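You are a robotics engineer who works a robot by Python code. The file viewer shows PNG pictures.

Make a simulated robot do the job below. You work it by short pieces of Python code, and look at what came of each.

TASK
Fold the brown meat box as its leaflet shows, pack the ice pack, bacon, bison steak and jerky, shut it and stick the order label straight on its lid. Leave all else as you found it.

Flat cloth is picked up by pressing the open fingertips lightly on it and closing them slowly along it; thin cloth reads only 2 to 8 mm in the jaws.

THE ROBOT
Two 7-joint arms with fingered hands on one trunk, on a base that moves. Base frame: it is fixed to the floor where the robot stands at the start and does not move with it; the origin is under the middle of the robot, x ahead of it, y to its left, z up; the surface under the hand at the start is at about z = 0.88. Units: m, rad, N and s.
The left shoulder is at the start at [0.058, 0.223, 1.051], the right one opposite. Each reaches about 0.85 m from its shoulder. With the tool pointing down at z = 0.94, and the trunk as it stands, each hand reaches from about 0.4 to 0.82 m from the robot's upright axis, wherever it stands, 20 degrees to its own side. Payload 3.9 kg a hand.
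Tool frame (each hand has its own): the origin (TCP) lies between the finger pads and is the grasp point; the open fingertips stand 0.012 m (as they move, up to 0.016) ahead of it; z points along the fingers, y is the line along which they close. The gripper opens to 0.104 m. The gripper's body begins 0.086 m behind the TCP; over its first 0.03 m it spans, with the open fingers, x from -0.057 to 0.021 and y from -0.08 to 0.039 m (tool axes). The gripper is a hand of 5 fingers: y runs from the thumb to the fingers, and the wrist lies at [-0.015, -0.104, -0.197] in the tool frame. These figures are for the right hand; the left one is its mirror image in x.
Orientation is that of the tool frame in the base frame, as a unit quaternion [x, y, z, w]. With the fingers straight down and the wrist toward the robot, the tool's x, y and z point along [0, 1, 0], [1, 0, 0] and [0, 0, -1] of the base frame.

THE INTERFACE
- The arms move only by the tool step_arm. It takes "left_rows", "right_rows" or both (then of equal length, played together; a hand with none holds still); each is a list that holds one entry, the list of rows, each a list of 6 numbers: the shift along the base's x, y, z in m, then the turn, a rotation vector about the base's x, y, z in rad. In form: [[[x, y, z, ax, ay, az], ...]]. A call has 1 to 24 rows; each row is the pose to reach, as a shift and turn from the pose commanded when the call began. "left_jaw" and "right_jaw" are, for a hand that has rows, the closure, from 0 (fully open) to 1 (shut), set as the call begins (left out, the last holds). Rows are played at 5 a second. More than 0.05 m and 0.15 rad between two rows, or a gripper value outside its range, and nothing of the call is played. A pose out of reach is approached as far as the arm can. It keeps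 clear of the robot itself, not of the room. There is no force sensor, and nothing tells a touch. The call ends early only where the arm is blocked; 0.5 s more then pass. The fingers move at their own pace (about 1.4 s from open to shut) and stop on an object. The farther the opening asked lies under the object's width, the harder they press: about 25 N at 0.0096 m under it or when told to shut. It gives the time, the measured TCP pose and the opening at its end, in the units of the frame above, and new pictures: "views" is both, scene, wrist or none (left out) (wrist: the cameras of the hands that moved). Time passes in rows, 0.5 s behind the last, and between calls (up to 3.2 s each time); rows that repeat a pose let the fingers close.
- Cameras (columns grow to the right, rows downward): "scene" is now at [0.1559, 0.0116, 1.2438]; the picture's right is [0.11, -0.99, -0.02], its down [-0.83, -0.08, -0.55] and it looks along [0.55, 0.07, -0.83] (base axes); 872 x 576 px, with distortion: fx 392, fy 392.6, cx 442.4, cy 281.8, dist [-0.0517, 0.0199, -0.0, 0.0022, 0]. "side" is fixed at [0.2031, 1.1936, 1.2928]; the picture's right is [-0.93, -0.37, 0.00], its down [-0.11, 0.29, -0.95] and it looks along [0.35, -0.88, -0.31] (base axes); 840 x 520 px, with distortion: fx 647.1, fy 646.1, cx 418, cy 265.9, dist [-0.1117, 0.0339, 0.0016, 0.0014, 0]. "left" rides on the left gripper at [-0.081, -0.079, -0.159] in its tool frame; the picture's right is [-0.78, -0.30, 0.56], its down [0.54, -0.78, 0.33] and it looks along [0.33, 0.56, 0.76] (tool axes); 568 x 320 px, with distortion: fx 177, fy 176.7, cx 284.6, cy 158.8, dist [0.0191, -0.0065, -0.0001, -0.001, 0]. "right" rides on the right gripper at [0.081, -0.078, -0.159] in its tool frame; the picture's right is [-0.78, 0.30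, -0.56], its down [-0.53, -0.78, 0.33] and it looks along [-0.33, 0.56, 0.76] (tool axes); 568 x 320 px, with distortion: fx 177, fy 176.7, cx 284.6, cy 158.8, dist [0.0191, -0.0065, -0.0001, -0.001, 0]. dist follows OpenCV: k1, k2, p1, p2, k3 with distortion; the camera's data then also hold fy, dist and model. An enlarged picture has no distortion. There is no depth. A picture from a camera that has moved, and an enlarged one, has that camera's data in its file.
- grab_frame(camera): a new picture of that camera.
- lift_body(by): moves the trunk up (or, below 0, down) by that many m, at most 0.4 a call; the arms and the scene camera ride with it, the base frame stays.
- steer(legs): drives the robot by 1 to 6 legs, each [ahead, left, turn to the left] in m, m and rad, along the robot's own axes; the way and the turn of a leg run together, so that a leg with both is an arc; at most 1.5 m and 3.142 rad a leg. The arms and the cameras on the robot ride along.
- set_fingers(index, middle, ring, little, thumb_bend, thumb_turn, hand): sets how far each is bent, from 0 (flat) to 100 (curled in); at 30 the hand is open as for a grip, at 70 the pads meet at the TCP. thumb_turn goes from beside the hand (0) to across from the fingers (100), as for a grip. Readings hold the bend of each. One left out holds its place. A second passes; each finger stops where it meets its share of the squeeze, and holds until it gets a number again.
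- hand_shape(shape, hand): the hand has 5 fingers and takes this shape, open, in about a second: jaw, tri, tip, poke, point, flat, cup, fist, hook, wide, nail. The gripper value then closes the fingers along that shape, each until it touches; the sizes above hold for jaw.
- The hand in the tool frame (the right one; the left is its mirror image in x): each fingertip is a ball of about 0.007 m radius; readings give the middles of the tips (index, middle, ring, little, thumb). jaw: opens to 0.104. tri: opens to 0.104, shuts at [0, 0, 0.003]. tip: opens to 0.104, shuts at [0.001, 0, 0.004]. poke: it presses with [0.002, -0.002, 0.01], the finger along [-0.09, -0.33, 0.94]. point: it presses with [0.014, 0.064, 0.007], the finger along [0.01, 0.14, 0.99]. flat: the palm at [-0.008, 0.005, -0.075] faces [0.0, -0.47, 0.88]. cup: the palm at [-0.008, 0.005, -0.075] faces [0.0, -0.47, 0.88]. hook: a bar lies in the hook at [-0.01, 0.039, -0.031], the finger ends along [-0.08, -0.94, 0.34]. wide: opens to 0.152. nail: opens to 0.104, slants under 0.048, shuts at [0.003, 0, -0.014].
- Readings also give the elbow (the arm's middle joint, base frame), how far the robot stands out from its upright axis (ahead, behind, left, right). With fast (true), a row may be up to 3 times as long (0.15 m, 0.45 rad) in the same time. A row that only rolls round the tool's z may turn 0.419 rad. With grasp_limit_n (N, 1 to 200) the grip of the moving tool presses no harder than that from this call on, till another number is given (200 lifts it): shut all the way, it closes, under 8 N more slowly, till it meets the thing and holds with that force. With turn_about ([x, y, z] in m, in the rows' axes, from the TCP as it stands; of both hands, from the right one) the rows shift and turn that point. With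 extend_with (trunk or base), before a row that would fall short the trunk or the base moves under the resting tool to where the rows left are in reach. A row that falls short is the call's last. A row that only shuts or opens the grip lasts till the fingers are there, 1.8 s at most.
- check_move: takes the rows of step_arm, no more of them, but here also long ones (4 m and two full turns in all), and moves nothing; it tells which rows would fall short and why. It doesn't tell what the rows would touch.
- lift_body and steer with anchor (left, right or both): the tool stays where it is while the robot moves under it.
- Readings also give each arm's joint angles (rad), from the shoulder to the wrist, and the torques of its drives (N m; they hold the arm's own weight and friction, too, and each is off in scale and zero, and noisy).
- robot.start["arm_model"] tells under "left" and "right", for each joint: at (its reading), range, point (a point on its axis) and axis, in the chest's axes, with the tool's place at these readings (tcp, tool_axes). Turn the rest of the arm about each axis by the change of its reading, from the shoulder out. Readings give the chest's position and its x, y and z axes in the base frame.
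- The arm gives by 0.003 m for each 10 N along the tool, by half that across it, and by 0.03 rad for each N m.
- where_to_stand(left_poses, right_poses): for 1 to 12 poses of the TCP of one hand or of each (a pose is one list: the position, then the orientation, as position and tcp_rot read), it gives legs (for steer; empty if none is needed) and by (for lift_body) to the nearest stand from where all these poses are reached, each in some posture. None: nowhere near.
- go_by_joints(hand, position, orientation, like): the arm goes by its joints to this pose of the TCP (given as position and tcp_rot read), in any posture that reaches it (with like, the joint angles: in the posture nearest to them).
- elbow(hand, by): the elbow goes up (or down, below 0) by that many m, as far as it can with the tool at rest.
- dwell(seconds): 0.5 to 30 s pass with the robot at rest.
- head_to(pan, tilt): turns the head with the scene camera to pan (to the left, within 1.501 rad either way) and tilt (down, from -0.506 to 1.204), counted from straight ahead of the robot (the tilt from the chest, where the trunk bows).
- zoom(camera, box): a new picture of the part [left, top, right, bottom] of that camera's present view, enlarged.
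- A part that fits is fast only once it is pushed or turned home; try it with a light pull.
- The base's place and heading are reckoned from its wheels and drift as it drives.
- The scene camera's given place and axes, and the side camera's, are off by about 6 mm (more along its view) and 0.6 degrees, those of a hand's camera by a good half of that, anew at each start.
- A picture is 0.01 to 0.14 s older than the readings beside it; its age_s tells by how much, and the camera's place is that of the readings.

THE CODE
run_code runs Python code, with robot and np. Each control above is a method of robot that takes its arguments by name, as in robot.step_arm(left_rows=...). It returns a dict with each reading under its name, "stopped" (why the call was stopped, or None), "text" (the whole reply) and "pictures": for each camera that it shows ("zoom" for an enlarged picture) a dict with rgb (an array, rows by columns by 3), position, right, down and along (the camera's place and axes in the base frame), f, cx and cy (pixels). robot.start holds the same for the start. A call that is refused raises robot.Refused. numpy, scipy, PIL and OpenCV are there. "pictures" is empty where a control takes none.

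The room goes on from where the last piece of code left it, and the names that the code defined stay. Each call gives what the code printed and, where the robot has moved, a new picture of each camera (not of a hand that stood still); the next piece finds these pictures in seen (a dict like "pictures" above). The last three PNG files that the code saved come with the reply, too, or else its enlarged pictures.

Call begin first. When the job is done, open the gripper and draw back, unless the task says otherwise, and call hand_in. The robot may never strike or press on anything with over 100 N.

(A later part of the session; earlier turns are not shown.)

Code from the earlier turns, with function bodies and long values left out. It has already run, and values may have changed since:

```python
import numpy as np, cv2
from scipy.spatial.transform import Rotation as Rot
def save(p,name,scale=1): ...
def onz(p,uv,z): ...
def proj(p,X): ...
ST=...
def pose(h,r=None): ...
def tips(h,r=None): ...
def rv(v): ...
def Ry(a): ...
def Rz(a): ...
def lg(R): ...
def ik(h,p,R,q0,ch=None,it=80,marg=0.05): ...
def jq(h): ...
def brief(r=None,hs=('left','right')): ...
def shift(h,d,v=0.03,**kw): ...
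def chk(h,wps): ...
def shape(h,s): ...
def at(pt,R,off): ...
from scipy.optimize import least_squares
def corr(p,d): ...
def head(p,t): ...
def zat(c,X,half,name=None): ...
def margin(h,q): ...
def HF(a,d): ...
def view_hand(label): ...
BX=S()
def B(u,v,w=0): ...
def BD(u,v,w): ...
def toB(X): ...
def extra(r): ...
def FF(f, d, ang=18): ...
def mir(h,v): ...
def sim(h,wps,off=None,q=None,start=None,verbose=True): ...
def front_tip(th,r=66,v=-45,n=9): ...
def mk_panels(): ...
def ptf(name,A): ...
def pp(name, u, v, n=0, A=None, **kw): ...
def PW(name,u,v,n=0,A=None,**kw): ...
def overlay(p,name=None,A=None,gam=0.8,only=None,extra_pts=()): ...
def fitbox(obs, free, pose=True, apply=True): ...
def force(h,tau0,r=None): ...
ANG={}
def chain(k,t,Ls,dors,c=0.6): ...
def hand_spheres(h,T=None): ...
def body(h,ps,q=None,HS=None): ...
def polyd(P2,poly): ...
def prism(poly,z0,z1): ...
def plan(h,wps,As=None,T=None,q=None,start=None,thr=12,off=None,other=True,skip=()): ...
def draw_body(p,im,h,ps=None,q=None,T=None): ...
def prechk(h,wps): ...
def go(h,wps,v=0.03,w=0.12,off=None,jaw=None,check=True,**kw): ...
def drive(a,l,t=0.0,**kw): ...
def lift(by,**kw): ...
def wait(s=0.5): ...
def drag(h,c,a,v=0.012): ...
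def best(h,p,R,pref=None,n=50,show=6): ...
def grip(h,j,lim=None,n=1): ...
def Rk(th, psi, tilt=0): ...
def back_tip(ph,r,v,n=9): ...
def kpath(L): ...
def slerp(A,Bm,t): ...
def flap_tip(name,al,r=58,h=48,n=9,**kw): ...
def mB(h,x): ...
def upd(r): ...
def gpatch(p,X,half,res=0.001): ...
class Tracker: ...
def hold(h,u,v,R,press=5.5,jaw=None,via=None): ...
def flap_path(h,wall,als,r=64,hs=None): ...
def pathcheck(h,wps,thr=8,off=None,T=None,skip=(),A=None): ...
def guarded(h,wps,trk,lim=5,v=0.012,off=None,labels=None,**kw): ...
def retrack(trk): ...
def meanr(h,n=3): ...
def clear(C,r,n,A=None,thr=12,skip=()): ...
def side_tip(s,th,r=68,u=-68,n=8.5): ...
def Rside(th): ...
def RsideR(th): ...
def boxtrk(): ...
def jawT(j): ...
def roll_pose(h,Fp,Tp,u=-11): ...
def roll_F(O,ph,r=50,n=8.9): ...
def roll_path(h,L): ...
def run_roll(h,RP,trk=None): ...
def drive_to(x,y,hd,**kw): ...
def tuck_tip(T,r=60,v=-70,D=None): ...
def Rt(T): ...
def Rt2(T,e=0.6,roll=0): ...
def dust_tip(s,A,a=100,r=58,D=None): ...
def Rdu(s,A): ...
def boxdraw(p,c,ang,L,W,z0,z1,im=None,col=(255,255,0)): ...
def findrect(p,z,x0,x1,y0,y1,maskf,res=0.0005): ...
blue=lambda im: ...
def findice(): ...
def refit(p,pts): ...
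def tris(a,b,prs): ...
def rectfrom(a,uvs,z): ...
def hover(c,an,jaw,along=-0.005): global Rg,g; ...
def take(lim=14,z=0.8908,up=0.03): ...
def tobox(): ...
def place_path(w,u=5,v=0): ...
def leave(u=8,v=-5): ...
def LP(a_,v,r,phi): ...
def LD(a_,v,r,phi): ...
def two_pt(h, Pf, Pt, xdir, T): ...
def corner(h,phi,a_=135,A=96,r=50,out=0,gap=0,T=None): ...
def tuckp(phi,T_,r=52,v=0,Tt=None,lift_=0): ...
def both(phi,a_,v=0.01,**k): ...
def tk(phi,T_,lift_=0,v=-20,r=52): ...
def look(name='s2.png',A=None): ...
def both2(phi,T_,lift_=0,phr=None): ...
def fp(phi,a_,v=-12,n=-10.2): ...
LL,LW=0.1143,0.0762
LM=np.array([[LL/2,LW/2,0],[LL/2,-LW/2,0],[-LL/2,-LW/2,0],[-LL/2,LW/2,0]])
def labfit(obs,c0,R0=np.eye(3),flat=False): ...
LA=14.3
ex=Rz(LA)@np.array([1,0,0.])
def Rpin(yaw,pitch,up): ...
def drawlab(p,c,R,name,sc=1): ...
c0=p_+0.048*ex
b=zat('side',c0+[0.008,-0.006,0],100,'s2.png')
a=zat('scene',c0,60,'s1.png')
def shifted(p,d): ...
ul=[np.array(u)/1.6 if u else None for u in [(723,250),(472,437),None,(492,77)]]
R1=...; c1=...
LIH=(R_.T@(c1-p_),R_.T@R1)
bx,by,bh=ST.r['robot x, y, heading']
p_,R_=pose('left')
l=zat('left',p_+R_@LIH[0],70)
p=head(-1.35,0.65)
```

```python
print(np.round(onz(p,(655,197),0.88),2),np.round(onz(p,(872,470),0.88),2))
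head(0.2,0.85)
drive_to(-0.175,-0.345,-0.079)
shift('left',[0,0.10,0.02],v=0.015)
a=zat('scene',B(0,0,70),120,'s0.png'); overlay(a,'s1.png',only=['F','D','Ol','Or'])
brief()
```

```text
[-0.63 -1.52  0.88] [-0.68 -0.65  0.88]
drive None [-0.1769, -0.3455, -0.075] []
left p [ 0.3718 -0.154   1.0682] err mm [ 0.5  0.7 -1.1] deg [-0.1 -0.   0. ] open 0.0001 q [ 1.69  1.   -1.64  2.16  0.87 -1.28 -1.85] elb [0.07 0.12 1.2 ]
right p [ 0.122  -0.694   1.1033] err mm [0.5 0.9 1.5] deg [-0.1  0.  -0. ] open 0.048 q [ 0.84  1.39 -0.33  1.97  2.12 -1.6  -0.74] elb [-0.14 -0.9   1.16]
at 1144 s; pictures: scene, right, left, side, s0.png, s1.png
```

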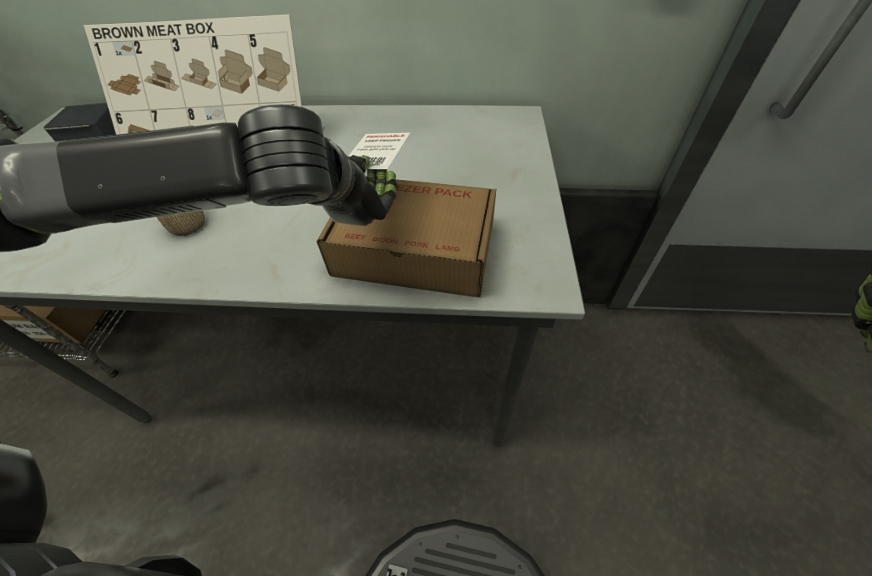

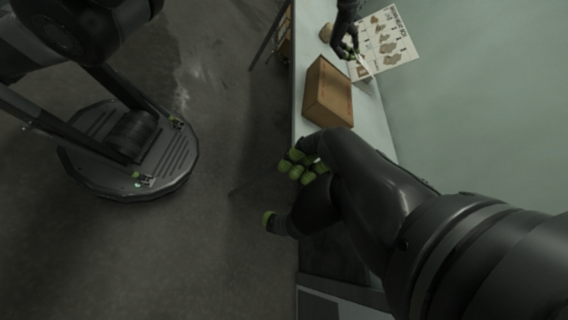

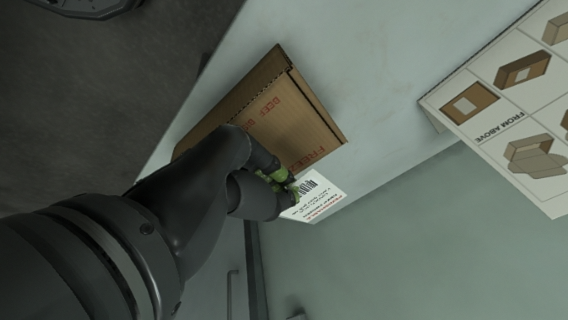

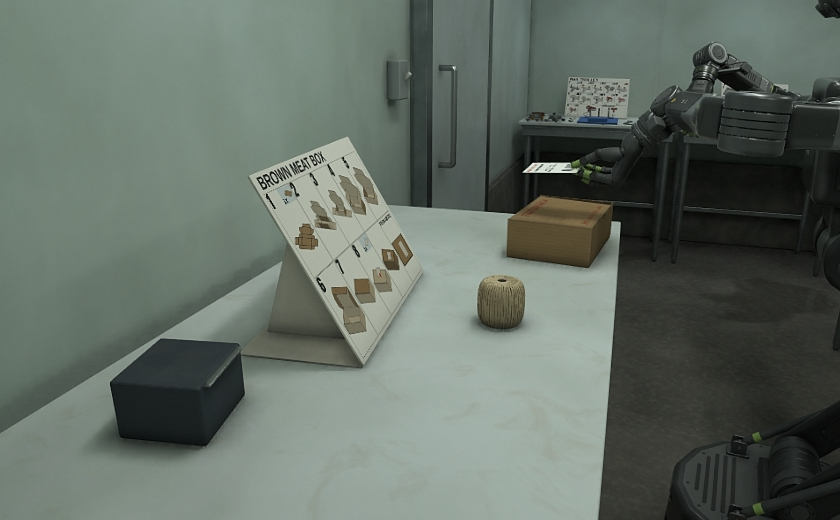

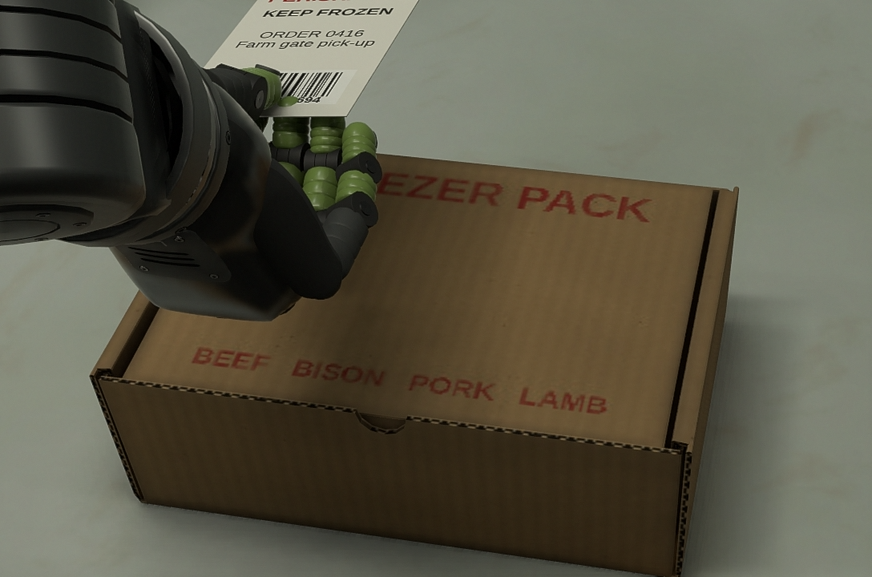

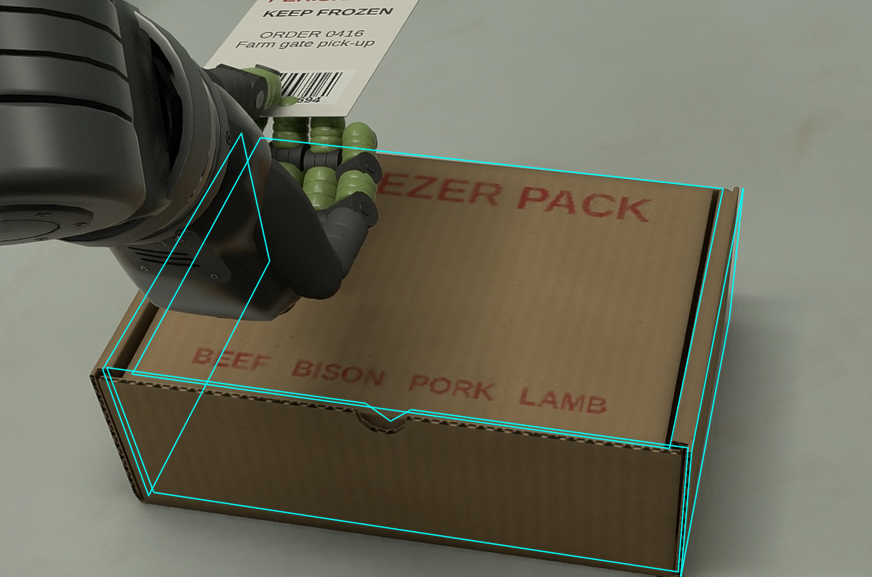

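```python
fitbox([(a,'F',-170,126,(103,376)),(a,'F',-170,-126,(681,449)),(a,'F',-161,0,(382,427)),(a,'K',169,-126,(734,188))],[])
ANG['D']=92.7
print('lid top w at u=57,-57:',toB(PW('D',169+28,0,-2.8)),toB(PW('D',169+142,0,-2.8)))
VL=-20.0
def labpose(th,h=0.0,du=0,dv=0,dyaw=0):
    Rlab=Rz(BX.a+dyaw)@Ry(th); far=B(57.1+du,VL+dv,82.0+h); c=far-Rlab@np.array([LL/2,0,0])
    R=Rlab@LIH[1].T; return (c-R@LIH[0],R)
for th in (14,17,20,23):
    print(th); plan('left',[labpose(th)],thr=12)
shape('right','point'); tipo=np.array(ST.r['right_fingertips'][0])
def Rcl(el=63): return FF(BD(0.45*np.cos(np.radians(el)),0.89*np.cos(np.radians(el)),-np.sin(np.radians(el))),BD(0.4,0.8,0.5))
wr=[at(B(0,-230,190),slerp(ST.cmd['right'][1],Rcl(),0.7),tipo),at(B(50,-70,135),Rcl(),tipo),at(B(50,VL,92),Rcl(),tipo)]
q=plan('right',wr,thr=20)
print(chk('right',wr)[:200]); print(chk('left',[labpose(19,25),labpose(19)])[:200])
ql=ik('left',*labpose(19),jq('left'))[0]; Cl,rl,nl=body('left',labpose(19),ql); C,r,n=body('right',wr[-1],q)
D=np.linalg.norm(C[:,None]-Cl[None],axis=2)-r[:,None]-rl[None]; j=np.unravel_index(D.argmin(),D.shape); print(n[j[0]],nl[j[1]],D.min())
```

```text
fit {} [ 0.3996 -0.2083  0.8825] -3.82 res [1.8 1.2 1.4 1.7]
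lid top w at u=57,-57: [59.9106  0.     81.6562] [-54.0392   0.      78.2742]
14
0 [ 1.6  0.7 -1.7  2.1  0.8 -1.5 -1.7] m0.37  F:ring2 -7,mid2 -6,mid1 -3  D:mid2 -4,ring2 1,mid3 4  T:mid2 -4,ring2 1,mid1 5 
17
0 [ 1.6  0.7 -1.7  2.   0.9 -1.5 -1.8] m0.38  F:mid2 -2,ring2 1,mid1 2  D:mid2 3,ring2 8,mid1 10  T:mid2 3,ring2 8,mid1 10 
20
0 [ 1.7  0.7 -1.7  2.   1.  -1.5 -1.8] m0.38  F:mid2 5,ring2 8,mid1 9  D:mid2 10  T:mid2 10 
23
0 [ 1.7  0.7 -1.7  2.   1.1 -1.5 -1.9] m0.39   
0 [ 1.3  0.5 -0.7  1.4  1.5 -1.5 -0.5] m0.37   
1 [ 1.3  0.1 -0.9  1.1  1.2 -1.2 -0.4] m0.55   
2 [ 1.2  0.  -0.9  1.   1.2 -1.1 -0.4] m0.43  D:idxT 4,idx3 11 
every row is in reach | right fingertips at the last pose, as now bent (base frame): [[0.449, -0.23, 0.975], [0.429, -0.311, 1.018], [0.441, -0.321, 1.018], [0.452, -0.329, 1.024], [0.427, -0.258, 0.9
every row is in reach | left fingertips at the last pose, as now bent (base frame): [[0.358, -0.219, 0.993], [0.355, -0.236, 0.991], [0.351, -0.252, 0.99], [0.339, -0.267, 0.993], [0.36, -0.227, 1.002
th2 ringT 0.04733510163317073
at 1146 s; pictures: scene, right, side
```

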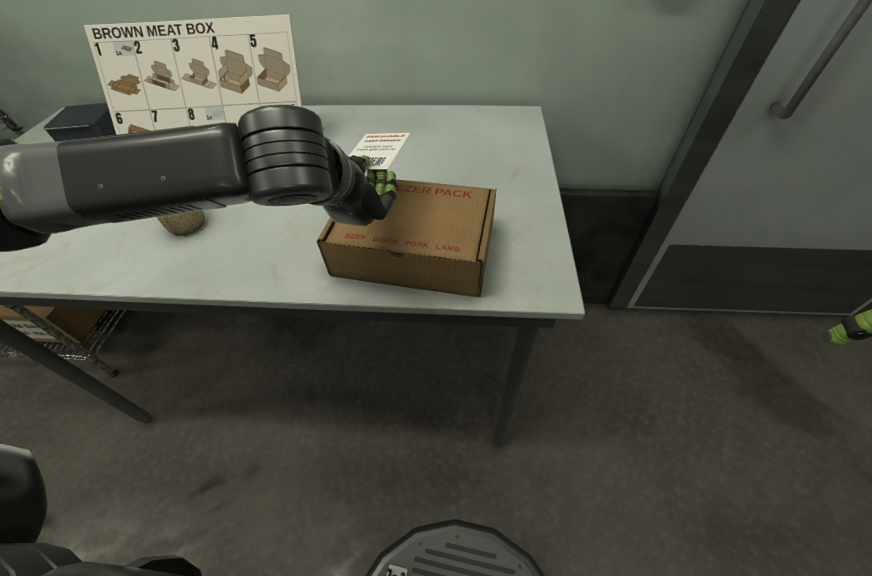

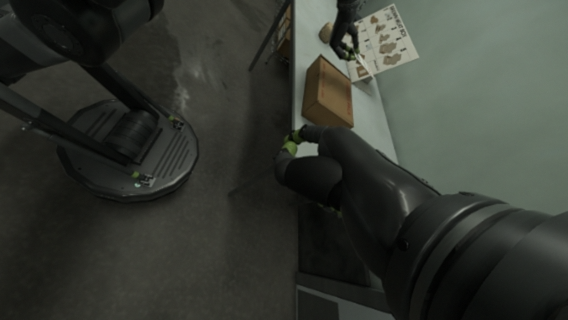

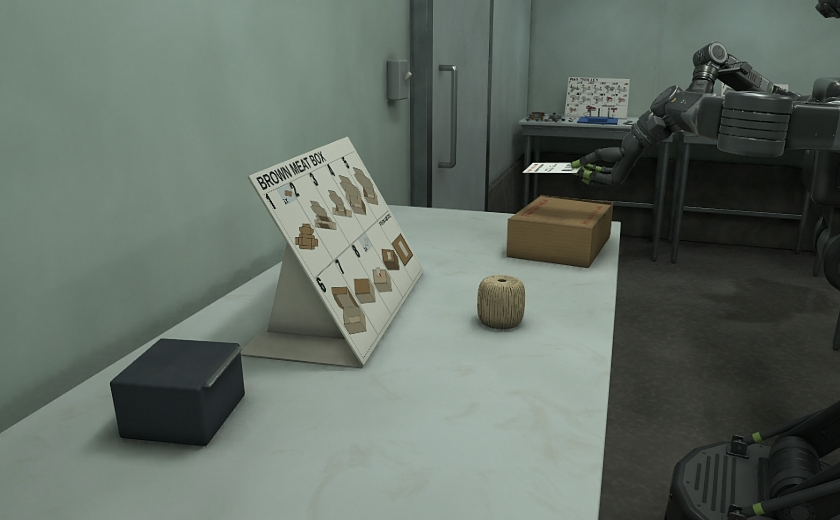

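```python
go('left',[labpose(20,45),labpose(20,12)],v=0.012,w=0.05); wait(0.5); brief(hs=['left'])
p_,R_=pose('left'); cL,RLb=p_+R_@LIH[0],R_@LIH[1]
a=zat('scene',B(0,-10,85),110); drawlab(a,cL,RLb,'s0.png')
l=zat('left',cL,70); drawlab(l,cL,RLb,'s1.png',1.6)
b=zat('side',B(0,0,95),70,'s2.png')
```

```text
left p [ 0.3556 -0.2247  1.0098] err mm [ 1.4  1.1 -0.5] deg [-0.1  0.1 -0. ] open 0.0001 q [ 1.68  0.68 -1.7   2.01  1.06 -1.47 -1.84] elb [0.14 0.04 1.21]
at 1149 s; pictures: scene, right, left, side, s0.png, s1.png, s2.png
```

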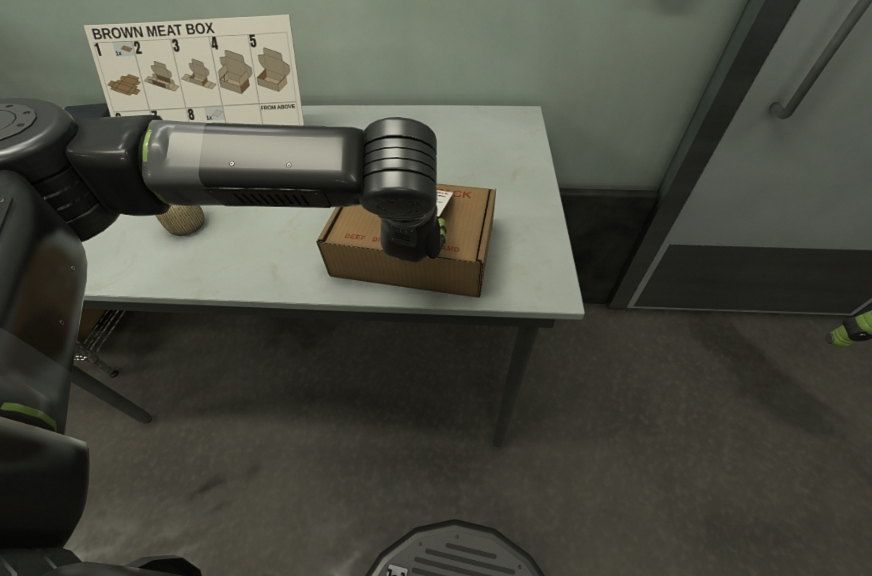

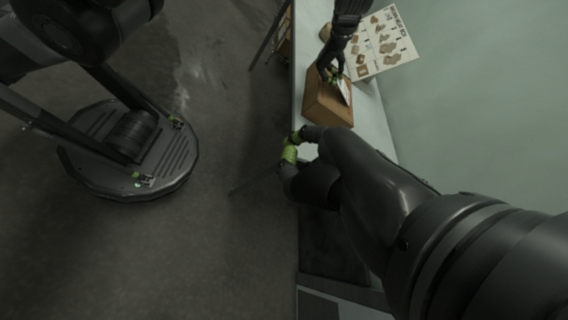

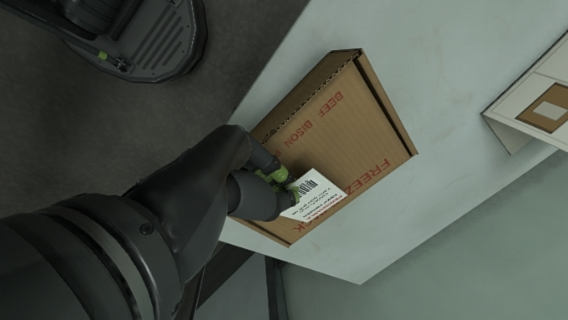

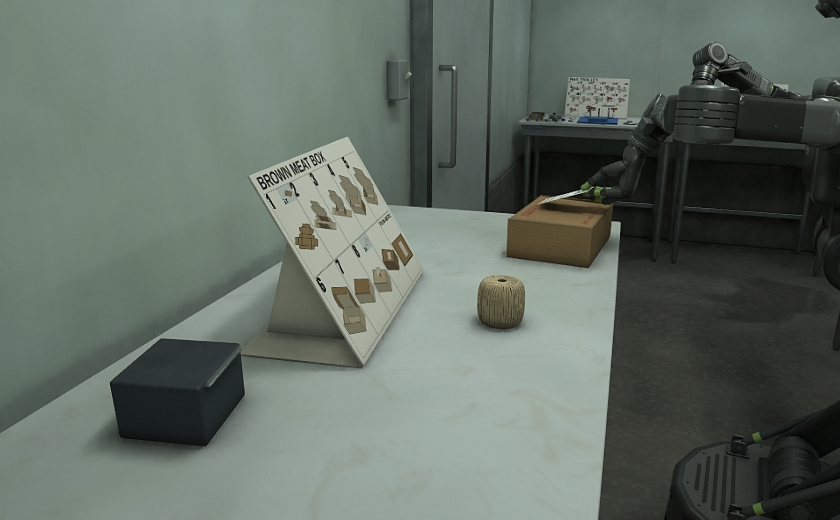

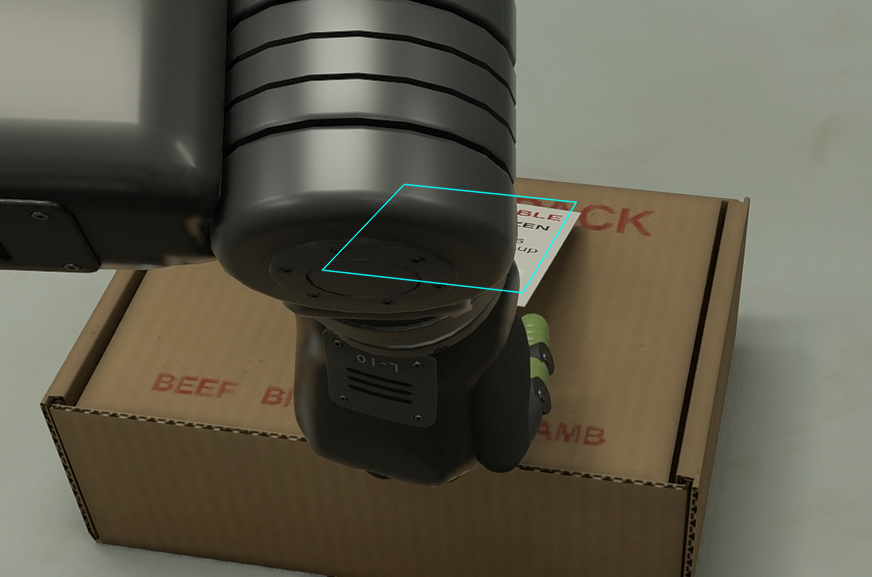

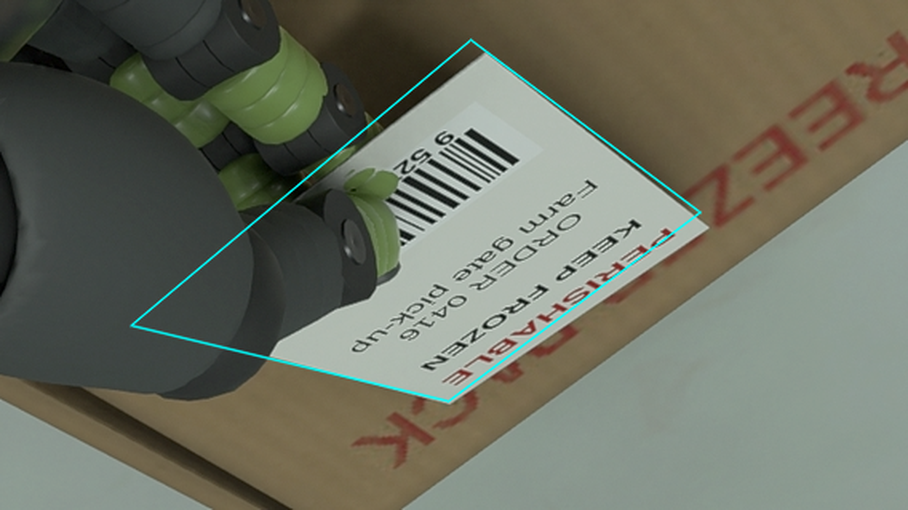

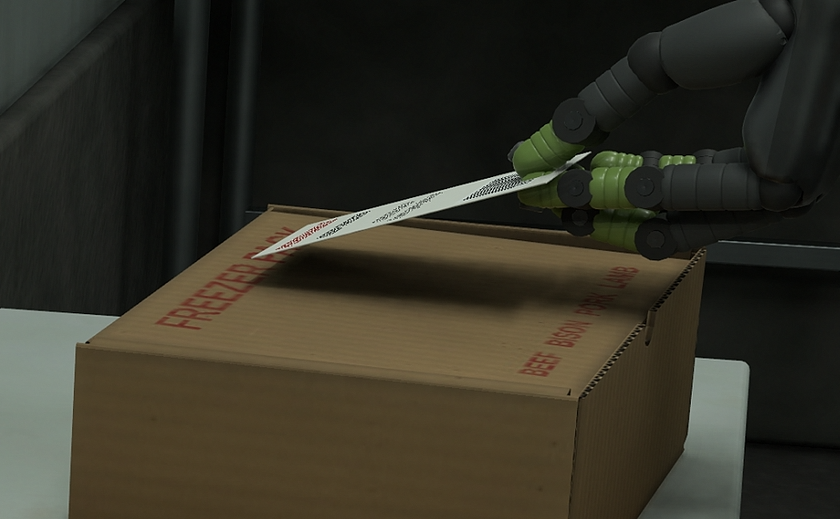

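```python
def Rcl(el=63): return FF(BD(0.2*np.cos(np.radians(el)),0.98*np.cos(np.radians(el)),-np.sin(np.radians(el))),BD(0.1,0.8,0.5))
wr=[at(B(0,-260,190),slerp(ST.cmd['right'][1],Rcl(),0.7),tipo),at(B(45,-130,150),Rcl(),tipo)]
plan('right',wr+[at(B(50,VL,92),Rcl(),tipo)],thr=20)
prechk('right',wr+[at(B(50,VL,88),Rcl(),tipo)])
go('right',wr,v=0.03); wait(0.5)
a=zat('scene',B(0,-10,85),110)
l=zat('left',B(0,0,85),150); save(l,'s0.png',2)
r_=zat('right',B(0,0,85),120); save(r_,'s1.png',2)
b=zat('side',B(0,0,95),70); save(b,'s2.png',1.5)
```

```text
0 [ 1.3  0.5 -0.7  1.1  1.6 -1.6 -0.9] m0.33   
1 [ 1.4  0.1 -0.8  0.8  1.5 -1.4 -1. ] m0.46   
2 [ 1.4 -0.2 -0.8  0.4  1.5 -1.2 -1.1] m0.23  D:idxT 5,idx3 13
at 1153 s; pictures: scene, right, side, s0.png, s1.png, s2.png
```

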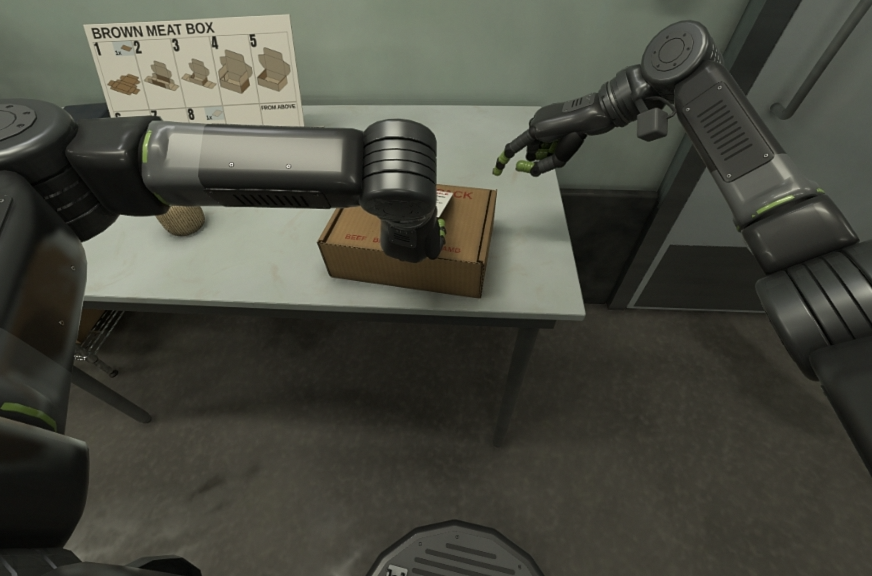

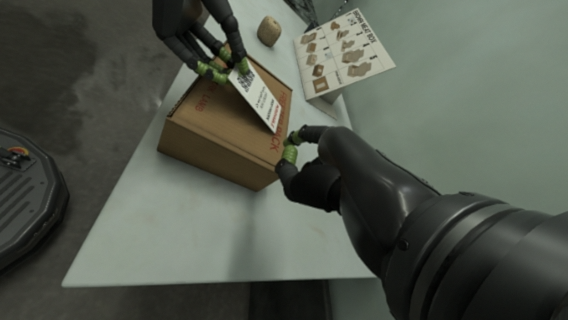

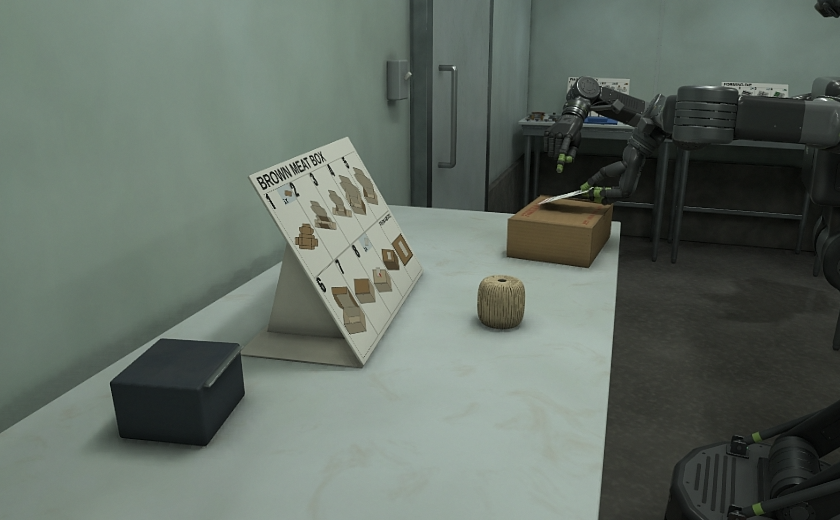

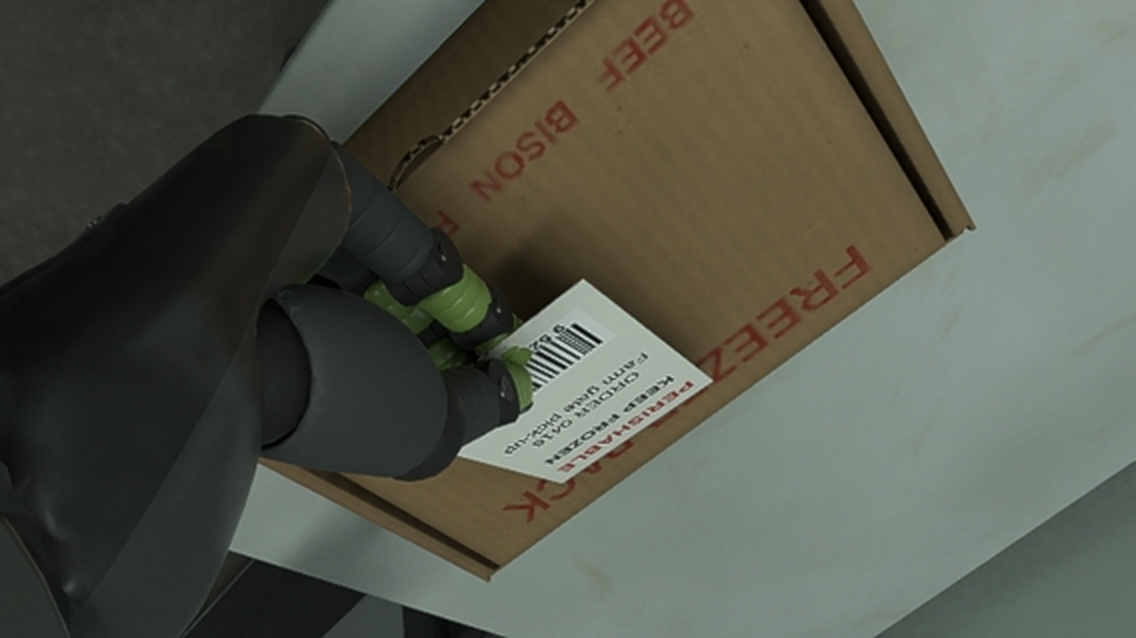

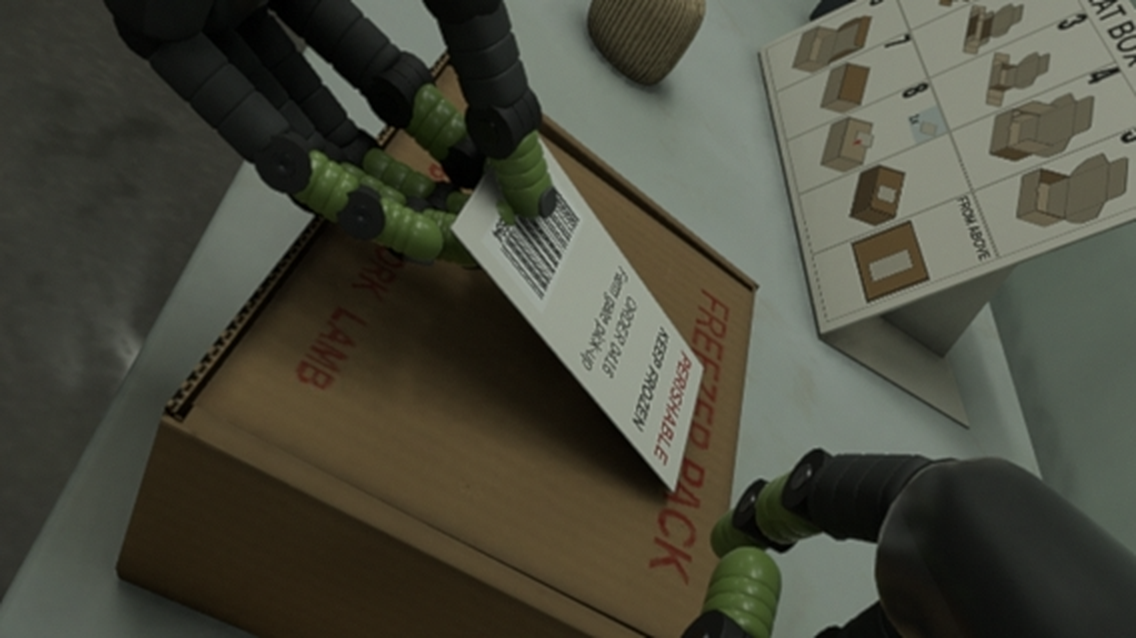

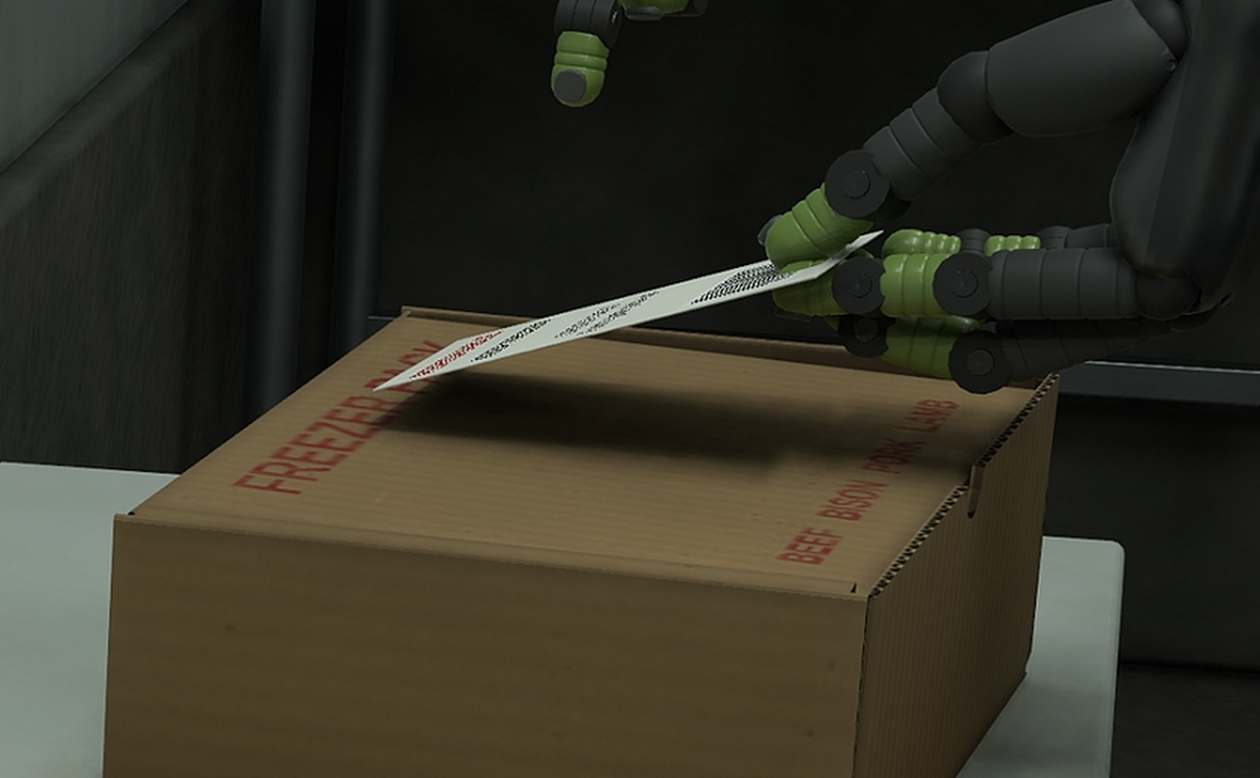

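```python
BM={'BL':(88,130,83),'BR':(88,-130,83),'FL':(-88,130,83),'FR':(-88,-130,83),'FRb':(-88,-130,-2.8),'nl':(-86.5,10,82),'lBL':(85,118,82.5),'lBR':(85,-118,82.5)}
def bundle(views,c0,R0,flat=False):
    # views: (picture, scale, {box mark: px}, [FL,FR,NR,NL px], position prior mm)
    def f(x):
        out=[]; R=rv(x[3:6])@R0; c=c0+x[:3]/1000
        for i,(p,sc,bm,lm,pr) in enumerate(views):
            d=x[6+6*i:12+6*i]; q=corr(p,np.r_[d[:3]/1000,np.radians(d[3:])])
            for k,uv in bm.items(): out.append((proj(q,B(*BM[k]))[0]*sc-uv)/3)
            for m,uv in zip(LM,lm):
                if uv is not None: out.append((proj(q,c+R@m)[0]*sc-uv)/1.5)
            out.append(d[:3]/pr); out.append(d[3:]/0.5)
        return np.concatenate(out)
    s=least_squares(f,np.zeros(6+6*len(views)),x_scale=np.r_[np.ones(3),np.full(3,0.01),np.ones(6*len(views))])
    c=c0+s.x[:3]/1000; R=rv(s.x[3:6])@R0; Rb=Rz(-BX.a)@R
    print('cost',round(s.cost,1),'ypr in box',np.round(Rot.from_matrix(Rb).as_euler('ZYX',degrees=True),2),'corners',np.round(toB(c+LM@R.T),1).tolist())
    print('cam corr',np.round(s.x[6:].reshape(-1,6),1).tolist()); return c,R
p_,R_=pose('left'); cL,RLb=p_+R_@LIH[0],R_@LIH[1]
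print('model corners',np.round(toB(cL+LM@RLb.T),1).tolist())
V=[(l,2,{'BL':(974,228),'BR':(490,581),'nl':(440,141),'lBL':(947,241),'lBR':(497,568)},[(712,380),(563,483),None,(583,279)],3),
   (r_,2,{'FR':(165,412),'FRb':(116,572),'BL':(758,287),'FL':(447,50)},[(704,366),(673,491),(452,226),None],3),
   (b,1.5,{'BL':(115,515),'FL':(867,598),'BR':(402,307),'FR':(1058,375)},[(376,389),None,(883,231),None],15)]
cB,RB=bundle(V,cL,RLb)
bundle(V[:1],cL,RLb); bundle(V[1:2],cL,RLb);
```

```text
model corners [[57.9, 21.4, 92.1], [57.8, -54.8, 92.3], [-49.5, -54.6, 131.7], [-49.4, 21.6, 131.5]]
cost 18.0 ypr in box [-0.52 20.15  2.21] corners [[57.0, 17.2, 93.6], [55.3, -58.9, 90.9], [-52.0, -57.9, 130.2], [-50.3, 18.2, 133.0]]
cam corr [[-4.9, 2.5, -0.9, -0.2, 0.2, -0.1], [-0.7, 1.5, -2.4, -0.3, 0.1, -0.3], [-0.5, 3.8, -19.5, 0.1, -0.1, 0.6]]
cost 4.0 ypr in box [-0.89 19.84  1.29] corners [[60.3, 16.9, 90.4], [58.5, -59.2, 88.8], [-49.0, -57.6, 127.6], [-47.2, 18.6, 129.2]]
cam corr [[-3.4, 1.6, -0.5, -0.1, 0.4, -0.1]]
cost 5.4 ypr in box [-0.47 20.51  3.22] corners [[57.7, 14.1, 96.5], [55.6, -61.9, 92.5], [-51.5, -61.0, 132.6], [-49.3, 15.0, 136.6]]
cam corr [[0.1, 2.4, -4.1, -0.3, 0.1, -0.5]]
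at 1153 s; pictures: none, as the robot has not moved
```

```python
LIH=(R_.T@(cB-p_),R_.T@RB)
def goto_exact(h,ps,v=0.004,n=2):
    for i in range(n):
        e=pose(h)[0]-ST.cmd[h][0]; eR=pose(h)[1]@ST.cmd[h][1].T
        go(h,[(ps[0]-e,eR.T@ps[1])],v=v,w=0.03,check=(i==0))
        if np.linalg.norm(pose(h)[0]-ps[0])<0.0008: break
    print(h,'off target mm',np.round((pose(h)[0]-ps[0])@Rz(BX.a)*1000,1),'deg',np.round(np.degrees(lg(pose(h)[1]@ps[1].T)),2))
plan('left',[labpose(20,0)],thr=12)
goto_exact('left',labpose(20,2.0))
l=zat('left',B(20,-20,85),90); save(l,'s0.png',2)
r_=zat('right',B(30,-20,85),60); save(r_,'s1.png',2)
b=zat('side',B(0,0,95),50); save(b,'s2.png',1.5)
```

```text
0 [ 1.7  0.7 -1.7  2.   1.  -1.4 -1.8] m0.51  F:mid2 6,mid1 8,ring2 9  D:mid2 11  T:mid2 11 
left off target mm [-0.5  1.7  3.1] deg [-0.16 -0.09  0.17]
at 1155 s; pictures: scene, left, side, s0.png, s1.png, s2.png
```

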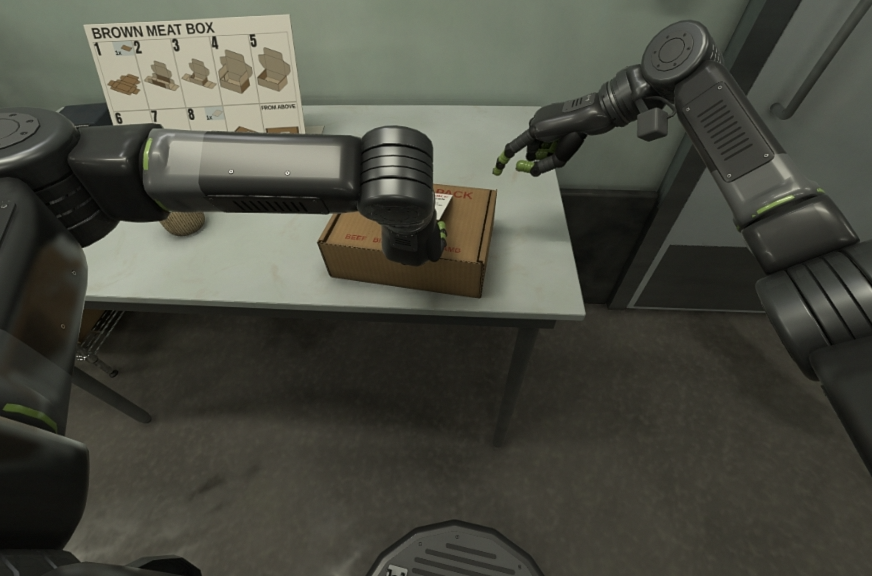

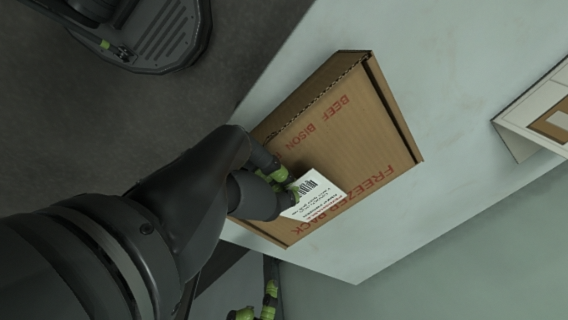

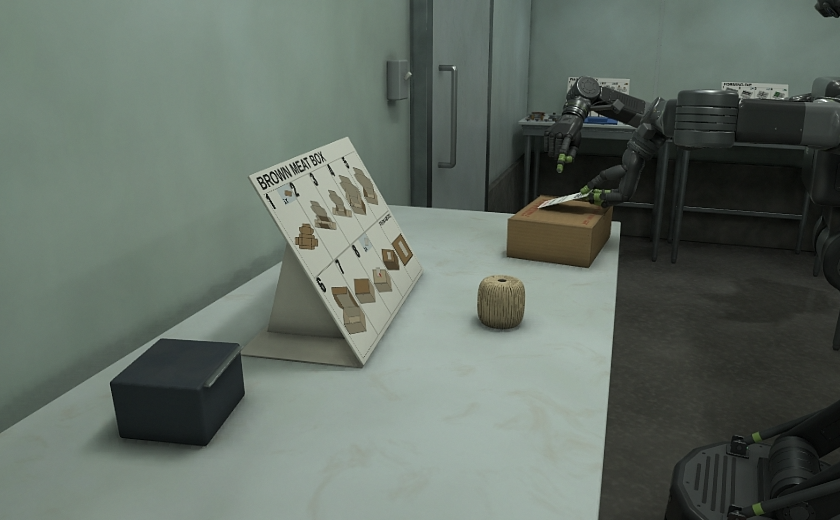

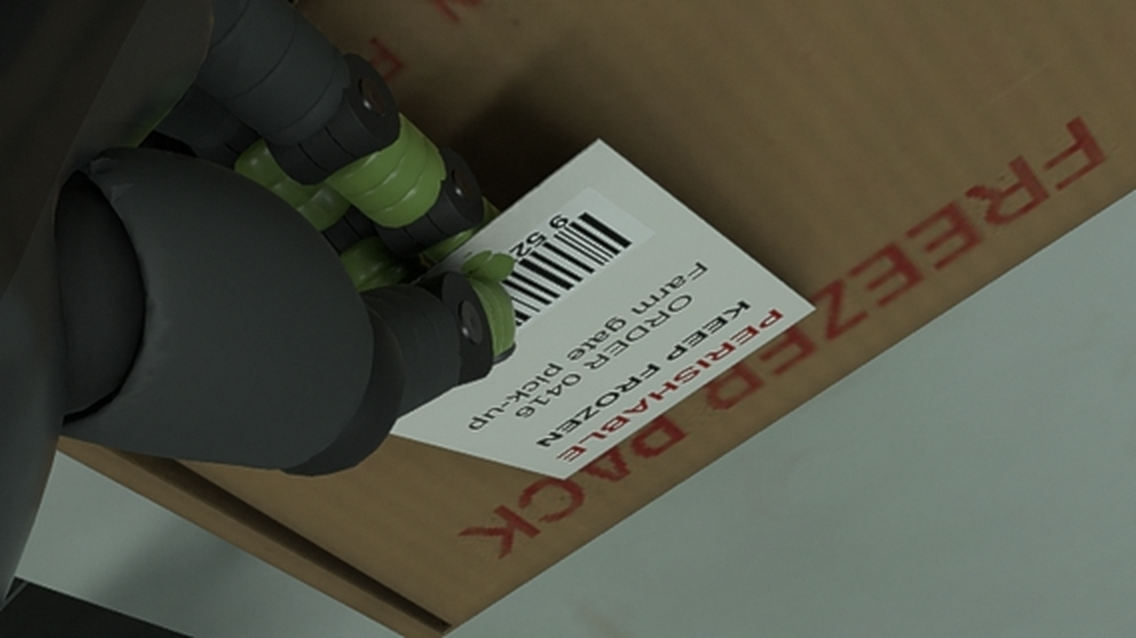

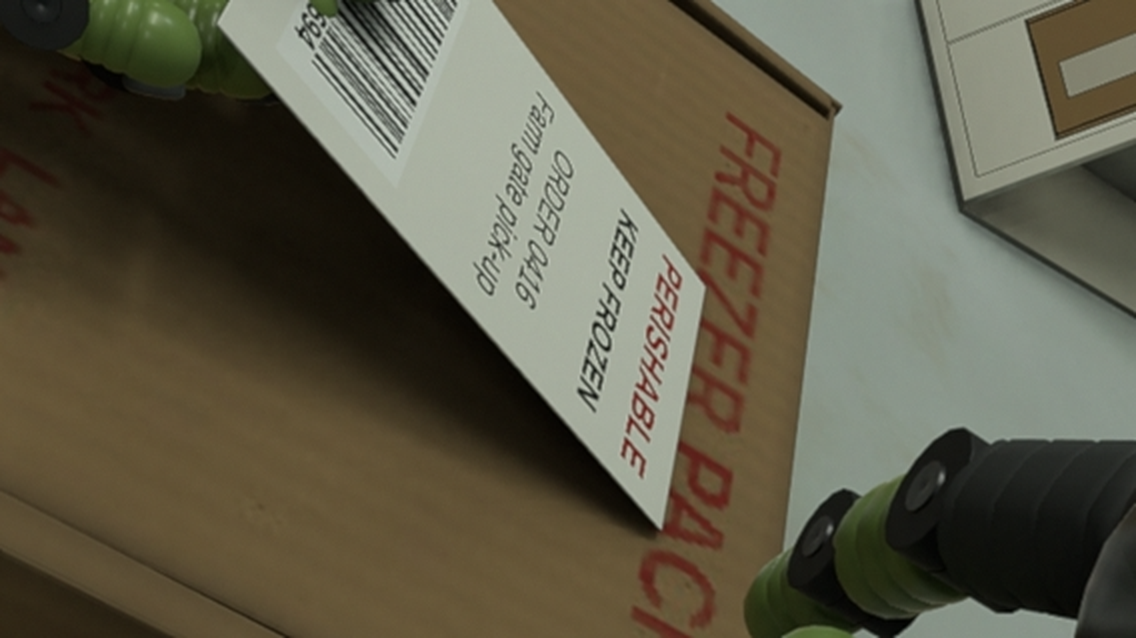

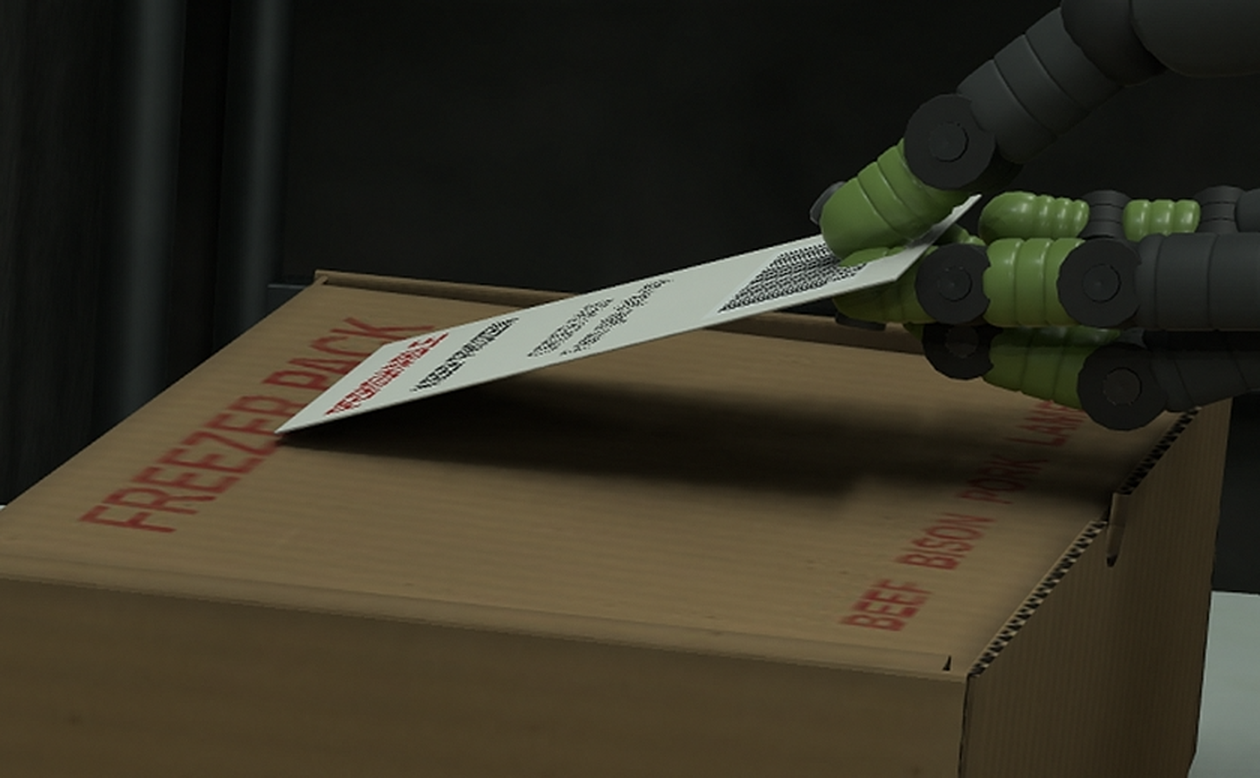

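```python
c=ST.cmd['left']; Rt_=Rz(BX.a)@Ry(1.0)@Rz(-BX.a)
go('left',[(c[0],Rt_@c[1])],w=0.02)
tipo=np.array(ST.r['right_fingertips'][0])
def rtip(u,v,w): return at(B(u,v,w),Rcl(),tipo)
go('right',[rtip(52,-40,125),rtip(52,VL,108)],v=0.015)
goto_exact('right',rtip(52,VL,98)); print(np.round(toB(tips('right')),1)[[0,4]])
b=zat('side',B(0,0,95),50); save(b,'s0.png',1.5)
shift('right',[0,0,-0.005],v=0.002); print(np.round(toB(tips('right')),1)[[0,4]]); brief(hs=['right'])
l=zat('left',B(20,-20,85),90); save(l,'s1.png',2)
b=zat('side',B(0,0,95),50); save(b,'s2.png',1.5)
```

```text
right off target mm [ 0.1 -0.2 -0.4] deg [-0.12  0.12  0.02]
[[ 52.1 -20.2  97.5]
 [ 42.6 -53.2 118.2]]
[[ 54.2 -18.9  92.9]
 [ 44.7 -51.9 113.5]]
right p [ 0.4539 -0.2934  0.9644] err mm [1.3 3.3 0.7] deg [-0.1  0.3  0.1] open 0.0959 q [ 1.47 -0.11 -1.27  0.42  1.91 -1.11 -1.1 ] elb [ 0.15 -0.54  1.15]
at 1162 s; pictures: scene, right, side, s0.png, s1.png, s2.png
```

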